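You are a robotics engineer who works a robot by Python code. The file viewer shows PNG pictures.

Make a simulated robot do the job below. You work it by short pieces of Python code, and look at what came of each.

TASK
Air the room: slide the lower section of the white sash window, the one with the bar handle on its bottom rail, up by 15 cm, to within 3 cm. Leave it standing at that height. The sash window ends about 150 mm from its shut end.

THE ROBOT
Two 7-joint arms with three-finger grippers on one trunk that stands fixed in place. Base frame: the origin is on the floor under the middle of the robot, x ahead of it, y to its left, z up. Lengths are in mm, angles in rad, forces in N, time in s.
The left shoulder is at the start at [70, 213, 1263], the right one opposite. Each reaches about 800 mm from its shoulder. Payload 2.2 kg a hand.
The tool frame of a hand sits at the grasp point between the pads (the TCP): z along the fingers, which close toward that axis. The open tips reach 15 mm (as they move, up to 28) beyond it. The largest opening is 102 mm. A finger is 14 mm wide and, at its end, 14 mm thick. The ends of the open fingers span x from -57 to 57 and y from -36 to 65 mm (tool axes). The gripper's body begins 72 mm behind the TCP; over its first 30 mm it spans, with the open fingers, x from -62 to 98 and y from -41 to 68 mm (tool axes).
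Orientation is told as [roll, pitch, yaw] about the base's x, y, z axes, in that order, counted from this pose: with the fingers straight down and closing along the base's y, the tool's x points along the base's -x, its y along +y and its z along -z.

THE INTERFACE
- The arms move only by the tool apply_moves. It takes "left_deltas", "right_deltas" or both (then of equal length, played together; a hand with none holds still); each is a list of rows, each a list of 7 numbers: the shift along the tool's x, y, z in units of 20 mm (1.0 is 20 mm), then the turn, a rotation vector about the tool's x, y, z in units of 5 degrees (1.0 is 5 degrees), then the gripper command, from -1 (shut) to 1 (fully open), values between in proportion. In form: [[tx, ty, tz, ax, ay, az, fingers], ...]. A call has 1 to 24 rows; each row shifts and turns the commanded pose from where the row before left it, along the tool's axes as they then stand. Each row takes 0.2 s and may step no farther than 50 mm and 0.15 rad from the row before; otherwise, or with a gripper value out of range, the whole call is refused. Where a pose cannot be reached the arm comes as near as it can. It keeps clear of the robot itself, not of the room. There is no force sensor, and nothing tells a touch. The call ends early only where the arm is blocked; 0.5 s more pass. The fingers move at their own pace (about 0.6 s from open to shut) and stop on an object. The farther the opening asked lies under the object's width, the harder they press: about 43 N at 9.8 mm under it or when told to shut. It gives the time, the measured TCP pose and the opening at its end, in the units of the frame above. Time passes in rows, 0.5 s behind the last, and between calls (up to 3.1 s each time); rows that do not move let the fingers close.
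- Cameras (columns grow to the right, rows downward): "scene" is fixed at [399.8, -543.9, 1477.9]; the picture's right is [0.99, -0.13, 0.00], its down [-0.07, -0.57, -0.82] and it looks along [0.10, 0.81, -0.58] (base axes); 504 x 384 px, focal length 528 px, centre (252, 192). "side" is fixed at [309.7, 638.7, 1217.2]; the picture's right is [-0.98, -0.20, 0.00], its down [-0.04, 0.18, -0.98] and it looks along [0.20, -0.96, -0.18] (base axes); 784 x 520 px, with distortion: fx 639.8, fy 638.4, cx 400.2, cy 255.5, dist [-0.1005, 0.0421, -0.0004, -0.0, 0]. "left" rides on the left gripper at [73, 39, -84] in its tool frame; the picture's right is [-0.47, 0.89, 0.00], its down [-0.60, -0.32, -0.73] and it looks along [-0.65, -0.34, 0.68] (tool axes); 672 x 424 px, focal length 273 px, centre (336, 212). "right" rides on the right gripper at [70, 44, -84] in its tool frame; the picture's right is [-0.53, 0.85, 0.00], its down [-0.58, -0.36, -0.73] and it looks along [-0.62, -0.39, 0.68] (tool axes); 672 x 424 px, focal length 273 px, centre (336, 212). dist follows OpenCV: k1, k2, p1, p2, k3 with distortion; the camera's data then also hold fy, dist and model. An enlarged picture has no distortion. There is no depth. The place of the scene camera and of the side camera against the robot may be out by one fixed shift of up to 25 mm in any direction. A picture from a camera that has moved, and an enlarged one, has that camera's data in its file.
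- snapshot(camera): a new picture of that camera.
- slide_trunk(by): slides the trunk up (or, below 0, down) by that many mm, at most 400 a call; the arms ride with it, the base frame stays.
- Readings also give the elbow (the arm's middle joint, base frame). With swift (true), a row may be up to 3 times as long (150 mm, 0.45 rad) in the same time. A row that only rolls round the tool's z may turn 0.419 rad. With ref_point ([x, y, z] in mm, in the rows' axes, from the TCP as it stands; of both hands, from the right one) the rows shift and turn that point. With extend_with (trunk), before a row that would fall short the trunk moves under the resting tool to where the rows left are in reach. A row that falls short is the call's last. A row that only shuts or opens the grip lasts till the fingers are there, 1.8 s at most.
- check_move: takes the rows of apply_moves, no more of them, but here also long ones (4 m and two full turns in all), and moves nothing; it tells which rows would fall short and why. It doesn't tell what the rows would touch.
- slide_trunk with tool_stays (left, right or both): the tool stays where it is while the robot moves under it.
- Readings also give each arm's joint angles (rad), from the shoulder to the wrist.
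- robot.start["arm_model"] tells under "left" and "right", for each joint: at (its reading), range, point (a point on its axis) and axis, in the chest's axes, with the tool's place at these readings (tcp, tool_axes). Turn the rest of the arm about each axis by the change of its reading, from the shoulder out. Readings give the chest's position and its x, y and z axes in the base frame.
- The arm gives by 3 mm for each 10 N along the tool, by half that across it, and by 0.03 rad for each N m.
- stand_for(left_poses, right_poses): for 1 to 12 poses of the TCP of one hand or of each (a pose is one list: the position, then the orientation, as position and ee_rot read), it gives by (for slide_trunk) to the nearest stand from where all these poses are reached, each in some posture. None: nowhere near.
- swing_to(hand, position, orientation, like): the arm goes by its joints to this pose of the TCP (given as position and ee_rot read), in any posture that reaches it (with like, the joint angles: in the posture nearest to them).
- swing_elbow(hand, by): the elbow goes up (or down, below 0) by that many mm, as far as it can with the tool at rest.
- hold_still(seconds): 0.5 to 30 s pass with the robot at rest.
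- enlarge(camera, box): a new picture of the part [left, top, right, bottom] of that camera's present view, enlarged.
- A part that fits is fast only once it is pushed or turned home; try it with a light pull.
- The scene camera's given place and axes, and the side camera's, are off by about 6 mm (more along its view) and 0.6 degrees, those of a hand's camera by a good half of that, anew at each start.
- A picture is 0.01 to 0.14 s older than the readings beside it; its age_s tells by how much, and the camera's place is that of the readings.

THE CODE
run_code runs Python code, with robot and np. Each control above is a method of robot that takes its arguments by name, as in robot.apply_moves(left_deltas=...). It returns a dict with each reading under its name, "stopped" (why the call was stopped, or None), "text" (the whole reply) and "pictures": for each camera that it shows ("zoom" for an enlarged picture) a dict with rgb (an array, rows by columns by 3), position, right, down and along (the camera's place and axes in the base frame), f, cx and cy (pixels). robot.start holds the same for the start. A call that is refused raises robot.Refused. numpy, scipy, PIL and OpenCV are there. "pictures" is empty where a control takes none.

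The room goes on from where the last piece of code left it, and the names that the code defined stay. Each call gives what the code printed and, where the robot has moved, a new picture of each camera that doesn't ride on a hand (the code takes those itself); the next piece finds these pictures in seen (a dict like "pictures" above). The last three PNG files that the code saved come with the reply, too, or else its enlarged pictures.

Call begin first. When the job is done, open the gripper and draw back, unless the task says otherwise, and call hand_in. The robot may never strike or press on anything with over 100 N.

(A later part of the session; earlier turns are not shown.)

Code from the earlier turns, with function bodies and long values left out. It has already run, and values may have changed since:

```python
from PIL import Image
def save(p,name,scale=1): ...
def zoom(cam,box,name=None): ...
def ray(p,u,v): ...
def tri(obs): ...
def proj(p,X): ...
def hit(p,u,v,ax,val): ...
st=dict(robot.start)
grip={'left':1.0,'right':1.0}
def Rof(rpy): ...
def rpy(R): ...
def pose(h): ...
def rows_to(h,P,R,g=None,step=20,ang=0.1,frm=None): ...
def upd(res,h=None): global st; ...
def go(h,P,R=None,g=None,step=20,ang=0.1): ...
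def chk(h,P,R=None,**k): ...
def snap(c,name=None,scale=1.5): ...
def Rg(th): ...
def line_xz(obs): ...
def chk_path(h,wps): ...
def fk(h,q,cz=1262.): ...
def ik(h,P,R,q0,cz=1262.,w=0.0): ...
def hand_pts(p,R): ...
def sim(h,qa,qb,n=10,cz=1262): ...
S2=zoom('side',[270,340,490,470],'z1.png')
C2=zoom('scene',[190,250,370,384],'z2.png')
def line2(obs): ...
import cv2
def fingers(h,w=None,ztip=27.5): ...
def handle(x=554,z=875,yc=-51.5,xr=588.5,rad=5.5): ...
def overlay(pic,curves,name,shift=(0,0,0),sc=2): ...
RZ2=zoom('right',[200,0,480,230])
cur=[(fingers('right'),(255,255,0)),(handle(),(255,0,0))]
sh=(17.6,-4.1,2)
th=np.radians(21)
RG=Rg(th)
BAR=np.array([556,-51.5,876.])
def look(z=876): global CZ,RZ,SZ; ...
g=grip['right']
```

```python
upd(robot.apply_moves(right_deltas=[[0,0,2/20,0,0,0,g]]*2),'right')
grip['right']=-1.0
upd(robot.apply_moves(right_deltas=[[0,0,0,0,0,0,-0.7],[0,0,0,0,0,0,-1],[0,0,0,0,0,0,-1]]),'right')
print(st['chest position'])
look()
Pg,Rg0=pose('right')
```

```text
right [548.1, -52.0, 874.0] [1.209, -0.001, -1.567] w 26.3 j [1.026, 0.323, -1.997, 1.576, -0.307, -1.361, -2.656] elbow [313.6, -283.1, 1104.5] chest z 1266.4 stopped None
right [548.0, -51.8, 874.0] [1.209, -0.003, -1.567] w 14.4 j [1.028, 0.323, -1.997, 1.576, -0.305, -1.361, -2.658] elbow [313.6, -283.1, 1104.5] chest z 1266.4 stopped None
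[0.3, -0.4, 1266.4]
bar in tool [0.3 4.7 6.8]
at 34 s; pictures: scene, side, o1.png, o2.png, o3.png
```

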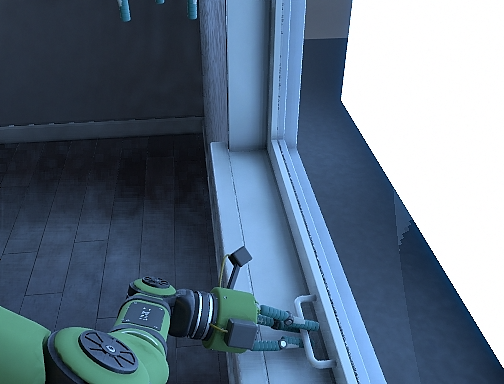

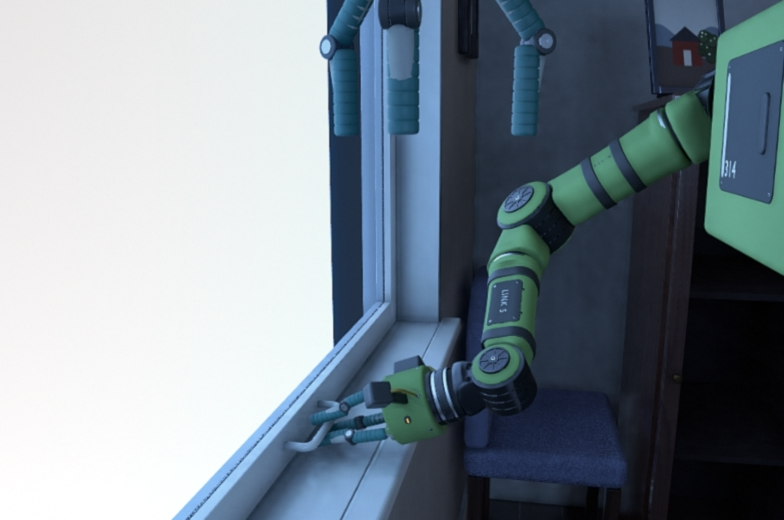

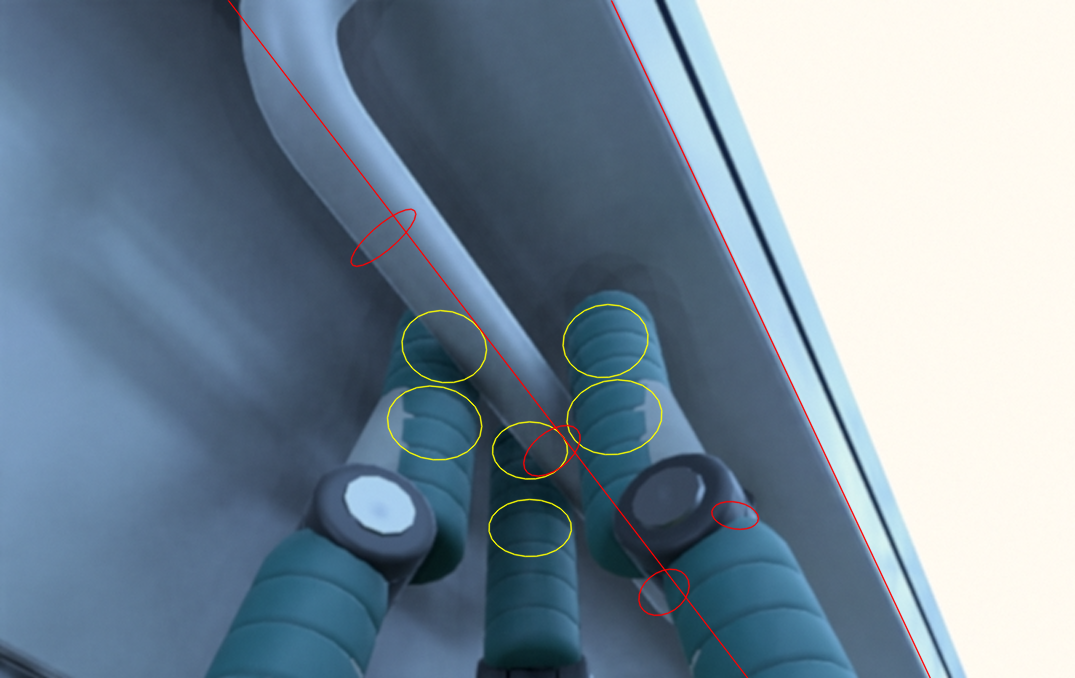

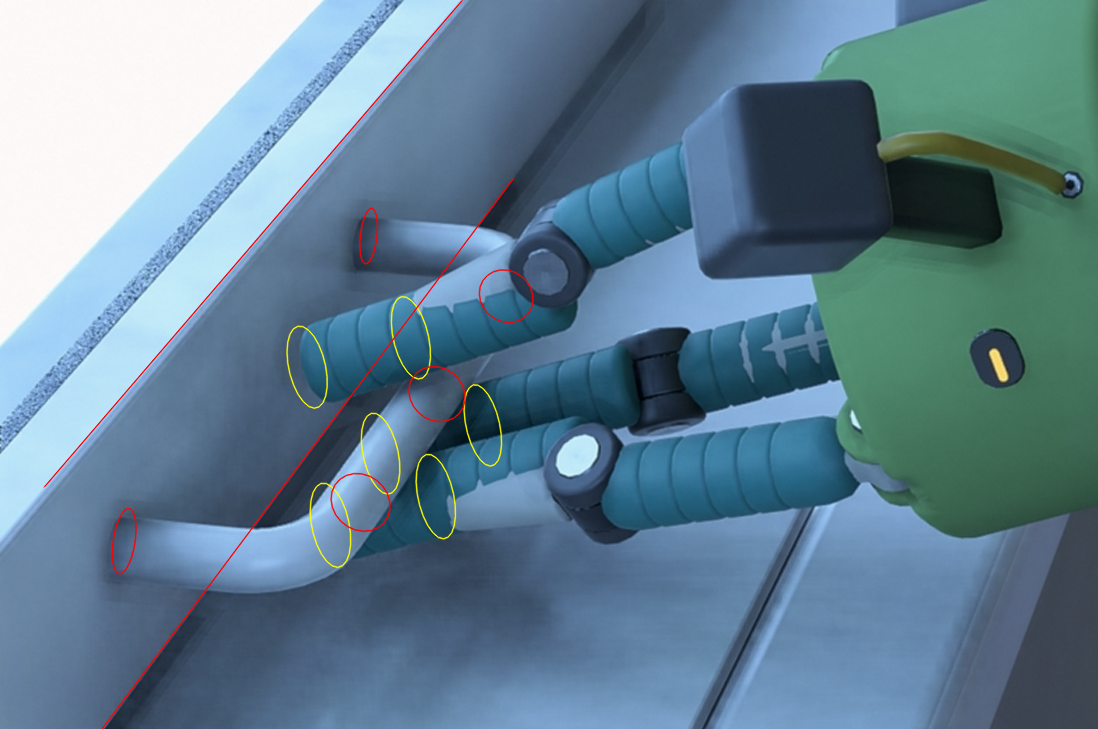

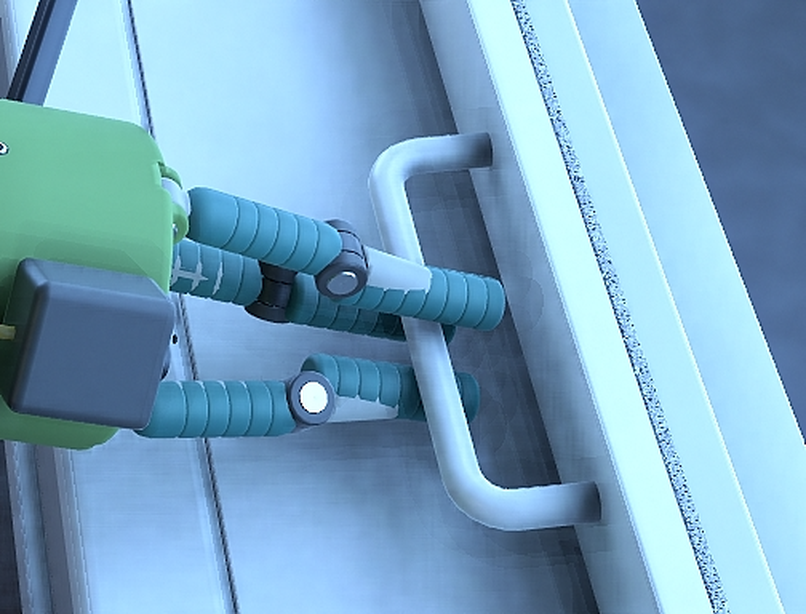

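```python
up=RG.T@np.array([0,0,1.]);lift=0
def raise_by(d,n):
    global lift
    res=upd(robot.apply_moves(right_deltas=[[*(float(x) for x in up*d/n/20),0,0,0,grip['right']]]*n),'right');lift+=d
    print('commanded',lift,'tcp moved',(pose('right')[0]-Pg).round(1),'chest',st['chest position'])
    return res
raise_by(8,4)
look(876+pose('right')[0][2]-Pg[2])
```

```text
right [546.8, -51.4, 878.7] [1.198, -0.002, -1.566] w 14.4 j [1.04, 0.332, -1.991, 1.602, -0.288, -1.368, -2.674] elbow [319.4, -286.7, 1110.6] chest z 1267.9 stopped None
commanded 8 tcp moved [-1.2  0.4  4.7] chest [1.0, 0.7, 1267.9]
bar in tool [-0.1  5.2  7.8]
at 35 s; pictures: scene, side, o1.png, o2.png, o3.png
```

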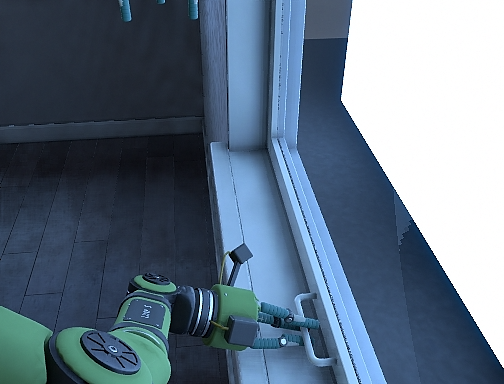

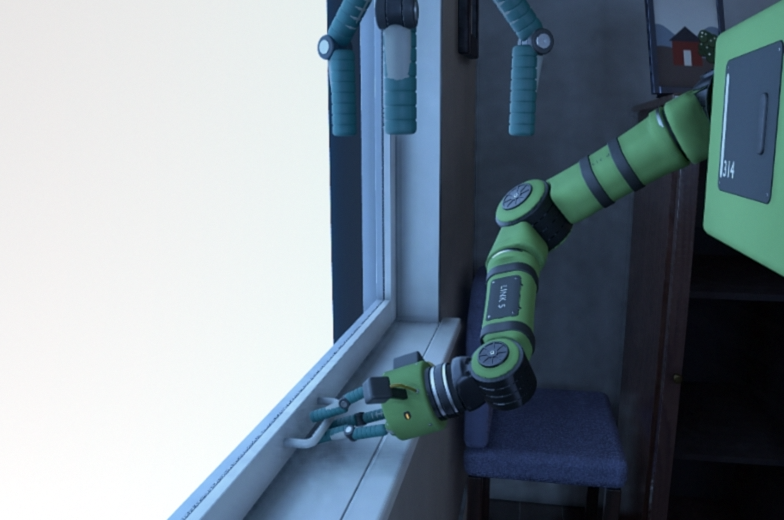

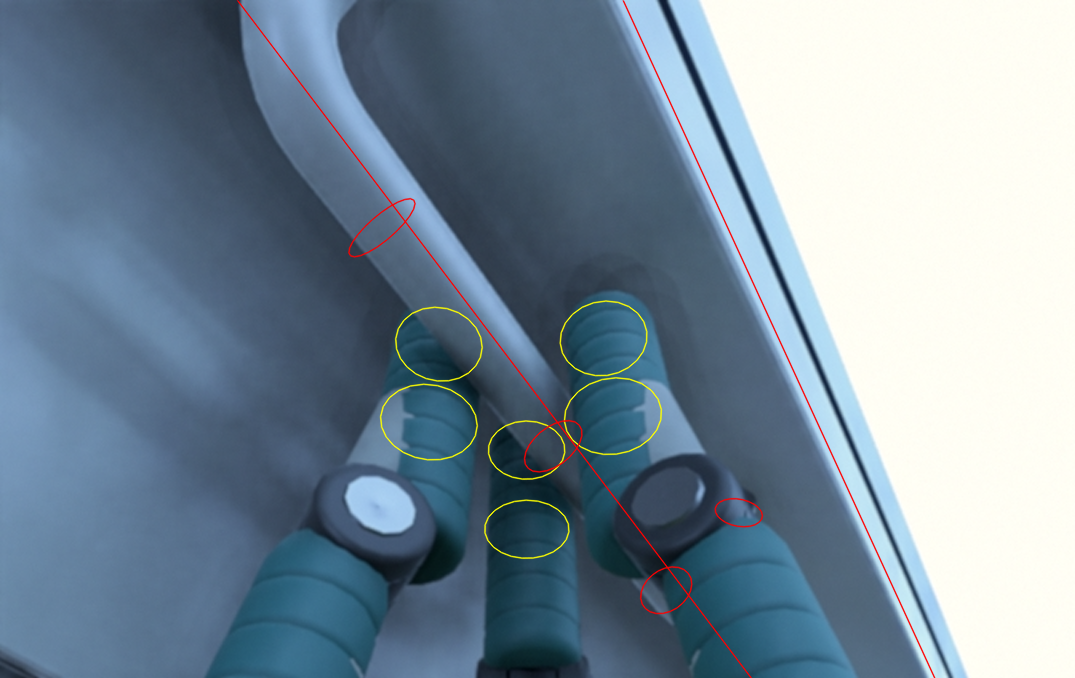

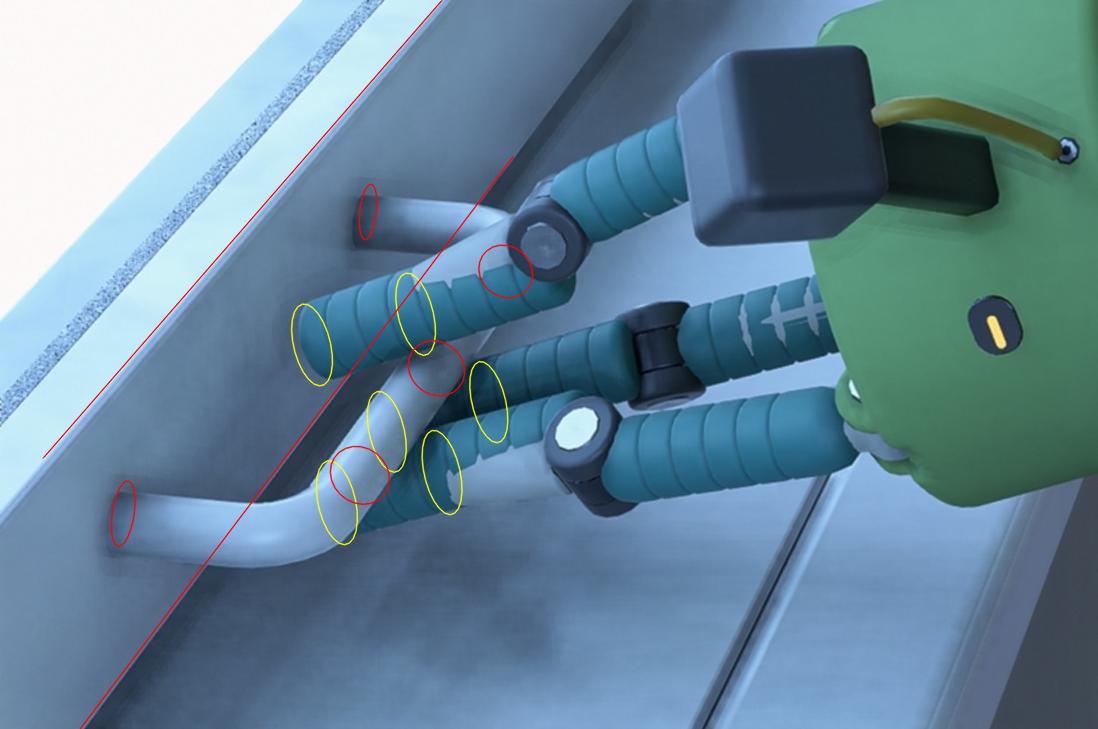

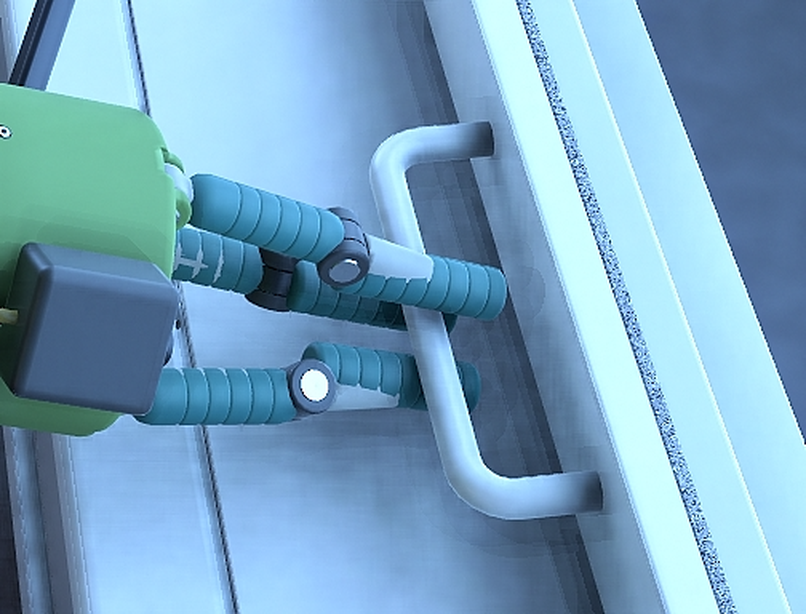

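```python
raise_by(22,5)
lag=lift-(pose('right')[0][2]-Pg[2])
if lag<8: raise_by(50,10)
RZ=robot.enlarge(camera='right',box=[200,30,480,260])['pictures']['zoom'];save(RZ,'o1.png')
```

```text
right [547.2, -51.7, 905.5] [1.198, -0.002, -1.566] w 14.4 j [1.093, 0.356, -1.99, 1.693, -0.246, -1.41, -2.704] elbow [323.1, -296.4, 1123.2] chest z 1267.9 stopped None
commanded 30 tcp moved [-0.8  0.1 31.5] chest [2.9, -0.8, 1267.9]
right [547.0, -51.0, 956.6] [1.198, -0.002, -1.566] w 14.4 j [1.182, 0.405, -1.943, 1.848, -0.164, -1.475, -2.784] elbow [331.8, -306.0, 1149.0] chest z 1267.9 stopped None
commanded 80 tcp moved [-1.   0.8 82.6] chest [2.6, -0.8, 1267.9]
at 40 s; pictures: scene, side, o1.png
```

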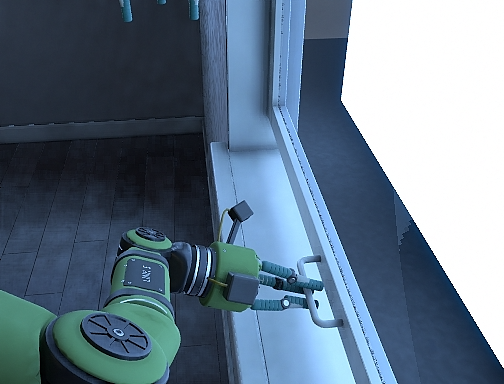

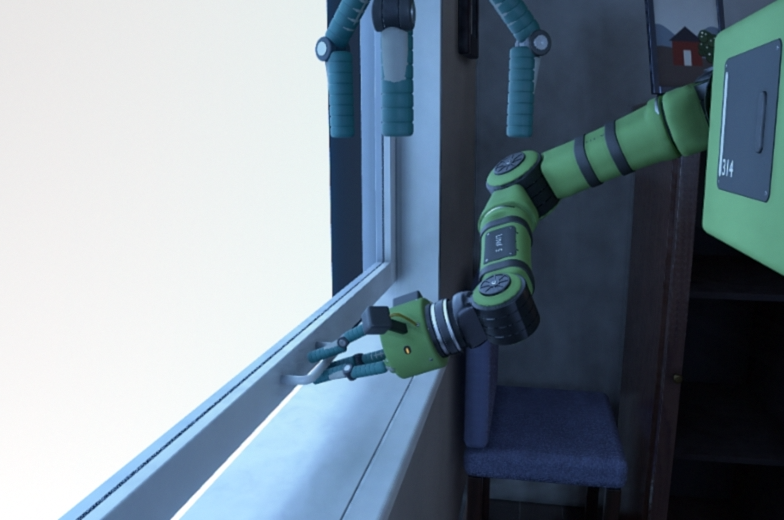

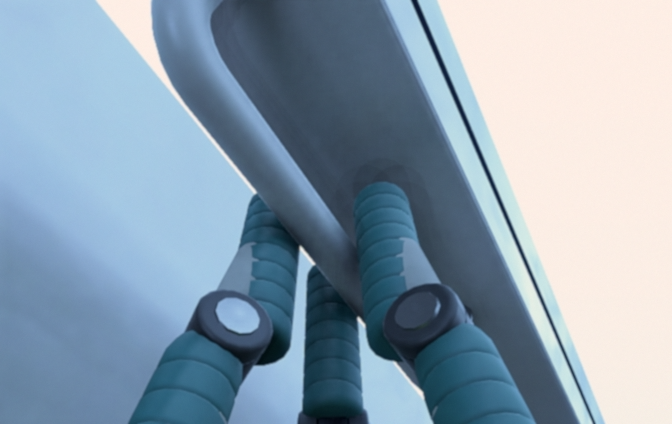

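```python
rows=[[*(float(x) for x in up*5/20),0,0,0,-1]]*14
t=robot.check_move(right_deltas=rows)['text'];print(t)
if 'every row' in t:
    raise_by(45,9)
    rest=150-(pose('right')[0][2]-Pg[2]);print('rest',rest)
    if 10<rest<32: raise_by(rest,7)
RZ=robot.enlarge(camera='right',box=[200,30,480,260])['pictures']['zoom'];save(RZ,'o1.png')
S5=zoom('side',[240,270,400,380],'o2.png');C5=zoom('scene',[260,190,390,310],'o3.png')
```

```text
every row is in reach
right [546.9, -51.6, 1002.0] [1.198, -0.002, -1.566] w 14.4 j [1.33, 0.41, -1.979, 1.958, -0.04, -1.527, -2.772] elbow [347.3, -312.5, 1190.0] chest z 1270.0 stopped None
commanded 125 tcp moved [ -1.1   0.2 128. ] chest [2.3, -0.3, 1270.0]
rest 22.0
right [547.4, -52.3, 1021.8] [1.198, -0.002, -1.566] w 14.4 j [1.421, 0.405, -2.009, 2.005, 0.033, -1.545, -2.745] elbow [351.7, -308.7, 1215.3] chest z 1269.6 stopped None
commanded 147.0 tcp moved [ -0.6  -0.5 147.8] chest [2.1, -0.2, 1269.6]
side (521, 784, 3) {'position': array([ 309.7,  638.7, 1217.2]), 'right': array([-0.9797, -0.2005,  0.    ]), 'down': array([-0.0369,  0.1801, -0.983 ]), 'along': array([ 0.1971, -0.963 , -0.1838]), 'f': 2984.0, 'cx': 769.6, 'cy': -67.7, 'age_s': 0.074}
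scene (384, 504, 3) {'position': array([ 399.8, -543.9, 1477.9]), 'right': array([ 0.992 , -0.1261,  0.    ]), 'down': array([-0.0727, -0.5721, -0.8169]), 'along': array([ 0.103 ,  0.8104, -0.5767]), 'f': 1688.1, 'cx': 18.4, 'cy': 6.4, 'age_s': 0.078}
at 44 s; pictures: scene, side, o1.png, o2.png, o3.png
```

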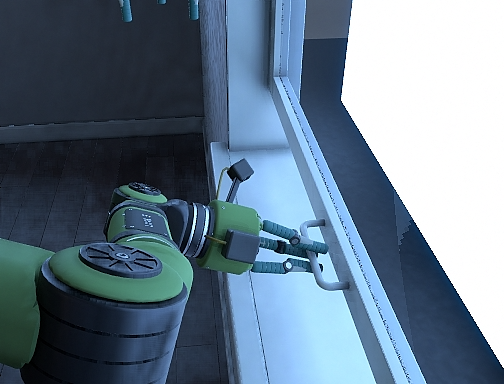

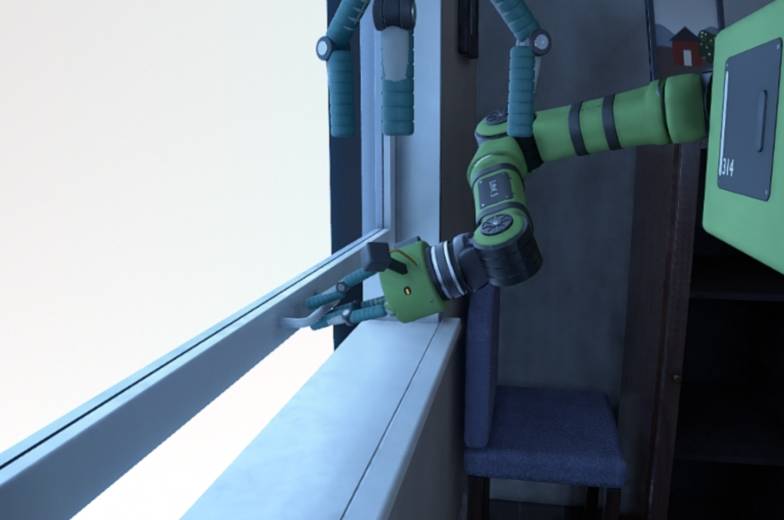

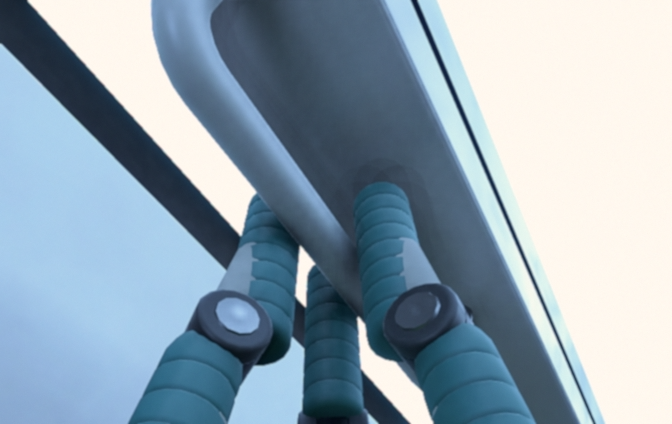

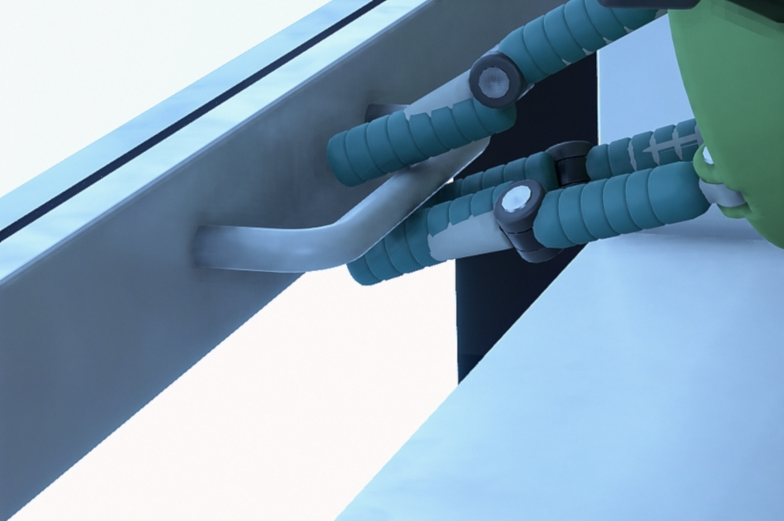

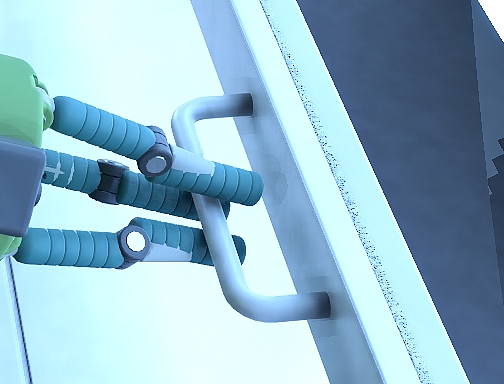

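```python
f=tri([(S5,198,246),(C5,250,104)]);print('foot+',f,'rise',f[0][2]-872.4)
grip['right']=-0.25
upd(robot.apply_moves(right_deltas=[[0,0,0,0,0,0,-0.6],[0,0,0,0,0,0,-0.45],[0,0,0,0,0,0,-0.25],[0,0,0,0,0,0,-0.25]]),'right')
upd(robot.hold_still(seconds=3),'right');print(st['chest position'])
RZ=robot.enlarge(camera='right',box=[200,30,480,260])['pictures']['zoom'];save(RZ,'o1.png')
S6=zoom('side',[240,270,400,380],'o2.png');C6=zoom('scene',[260,190,390,310],'o3.png')
```

```text
foot+ (array([ 572.3,   14.5, 1019.4]), [0.1, 0.1]) rise 147.0
right [546.5, -52.5, 1022.4] [1.206, -0.001, -1.566] w 35.7 j [1.417, 0.407, -2.012, 2.0, 0.024, -1.541, -2.74] elbow [351.6, -309.5, 1213.5] chest z 1269.7 stopped None
right [546.4, -52.5, 1022.6] [1.206, -0.001, -1.566] w 35.7 j [1.417, 0.407, -2.012, 2.0, 0.024, -1.541, -2.742] elbow [351.6, -309.5, 1213.5] chest z 1269.7 stopped None
[-0.4, 0.6, 1269.7]
side (521, 784, 3) {'position': array([ 309.7,  638.7, 1217.2]), 'right': array([-0.9797, -0.2005,  0.    ]), 'down': array([-0.0369,  0.1801, -0.983 ]), 'along': array([ 0.1971, -0.963 , -0.1838]), 'f': 2984.0, 'cx': 769.6, 'cy': -67.7, 'age_s': 0.058}
scene (384, 504, 3) {'position': array([ 399.8, -543.9, 1477.9]), 'right': array([ 0.992 , -0.1261,  0.    ]), 'down': array([-0.0727, -0.5721, -0.8169]), 'along': array([ 0.103 ,  0.8104, -0.5767]), 'f': 1688.1, 'cx': 18.4, 'cy': 6.4, 'age_s': 0.062}
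at 49 s; pictures: scene, side, o1.png, o2.png, o3.png
```

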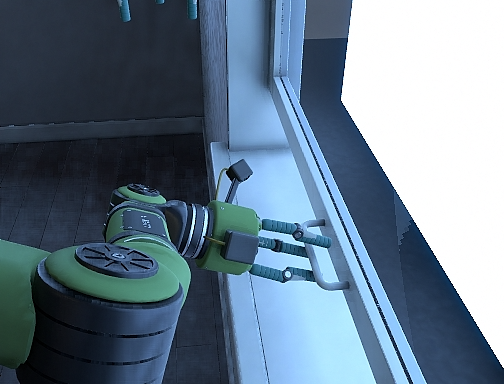

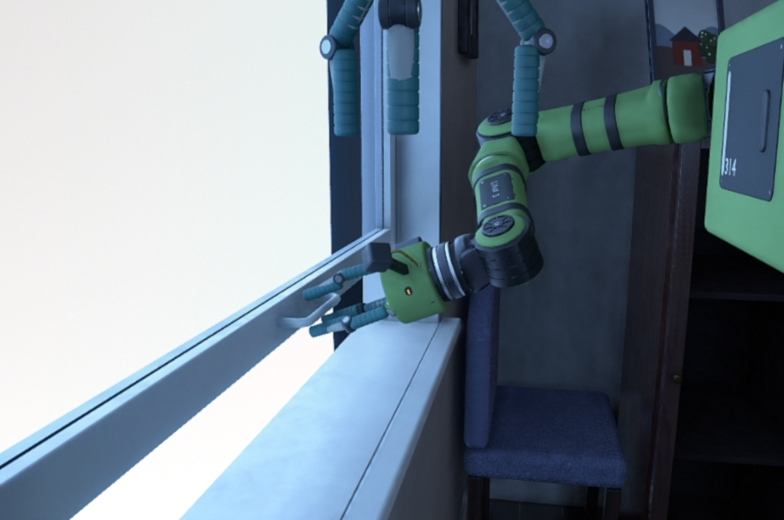

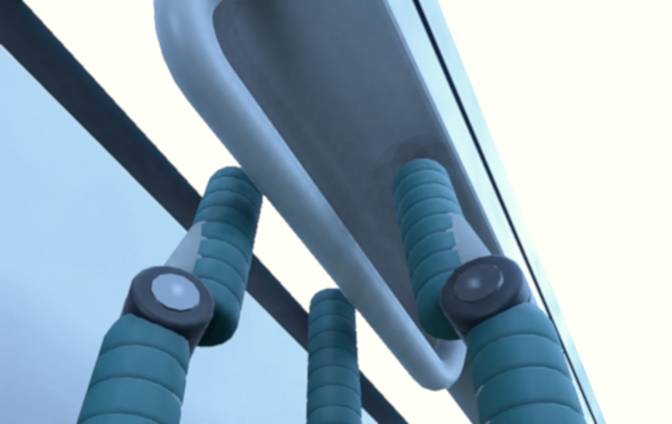

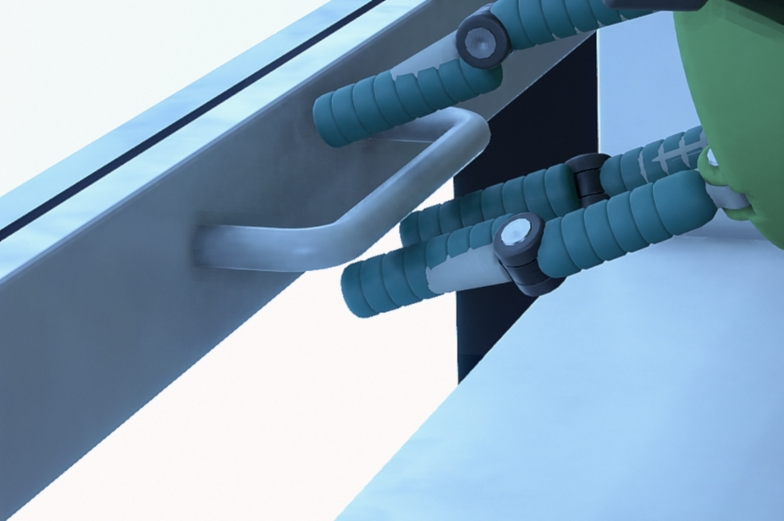

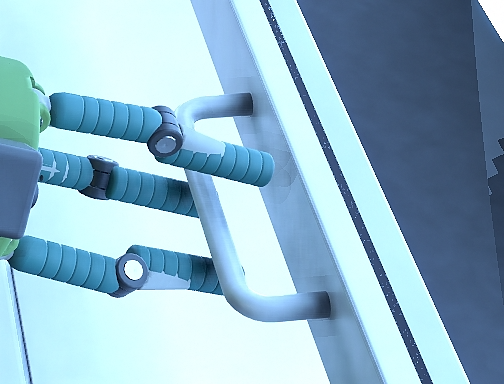

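```python
rows=[[0,0,-0.4,0,0,0,-0.25]]*7
t=robot.check_move(right_deltas=rows)['text'];print(t)
if 'every row' in t:
    upd(robot.apply_moves(right_deltas=rows),'right')
    tgt=[425,-70,985];rr=rows_to('right',tgt,RG,g=1.0,step=12)
    t=robot.check_move(right_deltas=rr)['text'];print(t)
    if 'every row' in t:
        go('right',[470,-58,1025],RG,step=12)
        go('right',tgt,RG,g=1.0,step=12)
upd(robot.hold_still(seconds=10))
S7=zoom('side',[240,270,400,380],'o2.png');C7=zoom('scene',[260,190,390,310],'o3.png')
```

```text
every row is in reach
right [493.5, -52.3, 1043.4] [1.206, -0.001, -1.566] w 35.7 j [1.426, 0.414, -2.011, 2.208, 0.03, -1.738, -2.738] elbow [349.6, -308.9, 1214.5] chest z 1269.7 stopped None
every row is in reach
right [469.2, -56.4, 1024.3] [1.205, 0.001, -1.575] w 35.7 j [1.37, 0.4, -2.061, 2.241, -0.035, -1.812, -2.698] elbow [348.9, -307.7, 1197.8] chest z 1269.8 stopped None
right [425.4, -71.3, 985.5] [1.205, 0.001, -1.575] w 99.7 j [1.262, 0.384, -2.185, 2.276, -0.18, -1.922, -2.628] elbow [340.1, -303.5, 1167.2] chest z 1269.8 stopped None
left [380.4, 308.8, 1237.0] [0.004, -0.002, 0.004] w 99.9 j [2.21, 1.183, -1.698, 1.96, 1.977, -1.906, 0.833] elbow [184.8, 482.8, 1347.5] chest z 1269.7 stopped None
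right [425.5, -71.6, 985.2] [1.203, -0.001, -1.575] w 99.7 j [1.262, 0.386, -2.185, 2.276, -0.18, -1.922, -2.628] elbow [340.1, -303.5, 1167.2] chest z 1269.7 stopped None
side (521, 784, 3) {'position': array([ 309.7,  638.7, 1217.2]), 'right': array([-0.9797, -0.2005,  0.    ]), 'down': array([-0.0369,  0.1801, -0.983 ]), 'along': array([ 0.1971, -0.963 , -0.1838]), 'f': 2984.0, 'cx': 769.6, 'cy': -67.7, 'age_s': 0.11}
scene (384, 504, 3) {'position': array([ 399.8, -543.9, 1477.9]), 'right': array([ 0.992 , -0.1261,  0.    ]), 'down': array([-0.0727, -0.5721, -0.8169]), 'along': array([ 0.103 ,  0.8104, -0.5767]), 'f': 1688.1, 'cx': 18.4, 'cy': 6.4, 'age_s': 0.114}
at 63 s; pictures: scene, side, o2.png, o3.png
```

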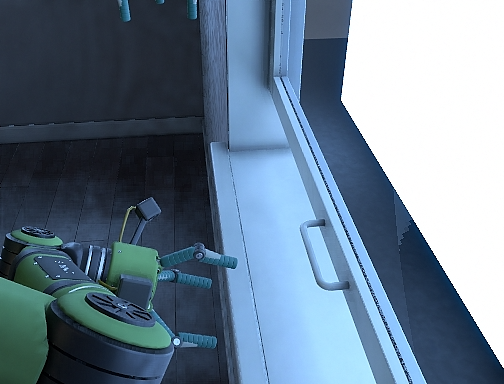

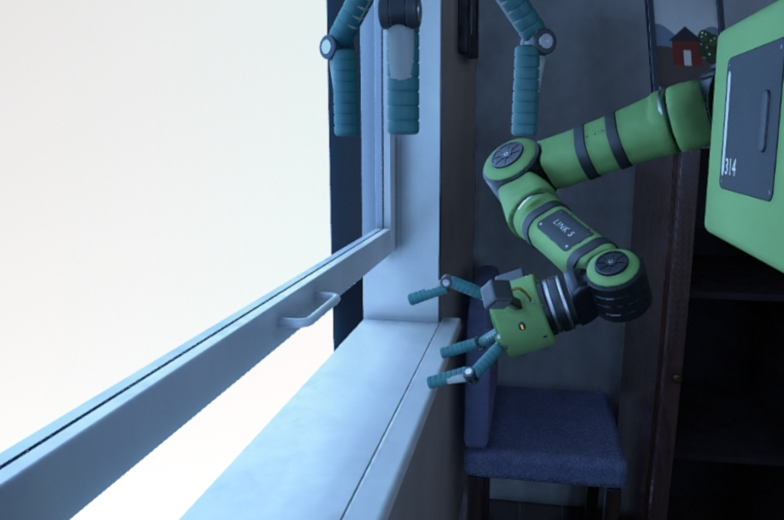

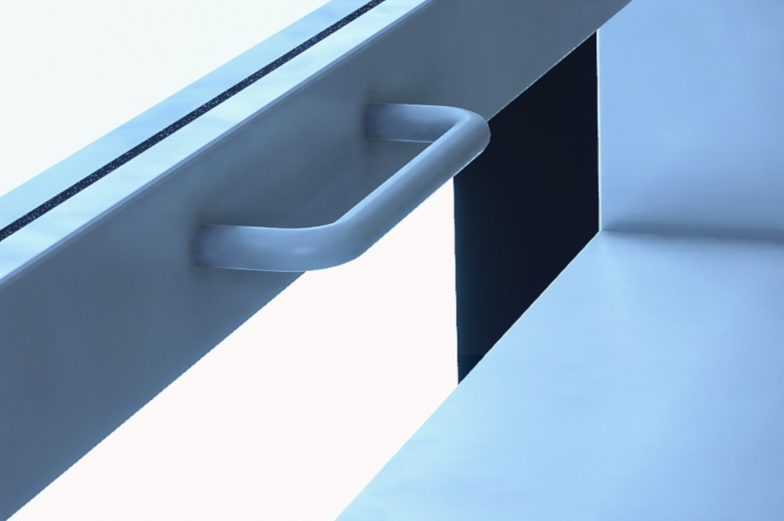

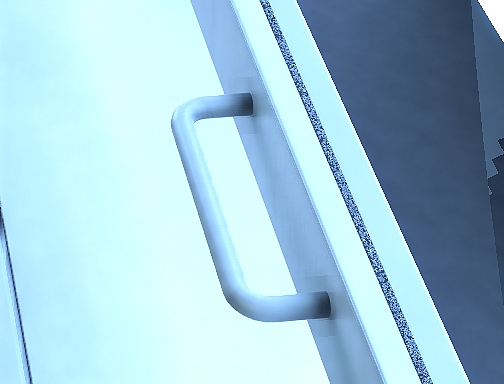

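Request:
hand_in()

```text
Handed in.
```

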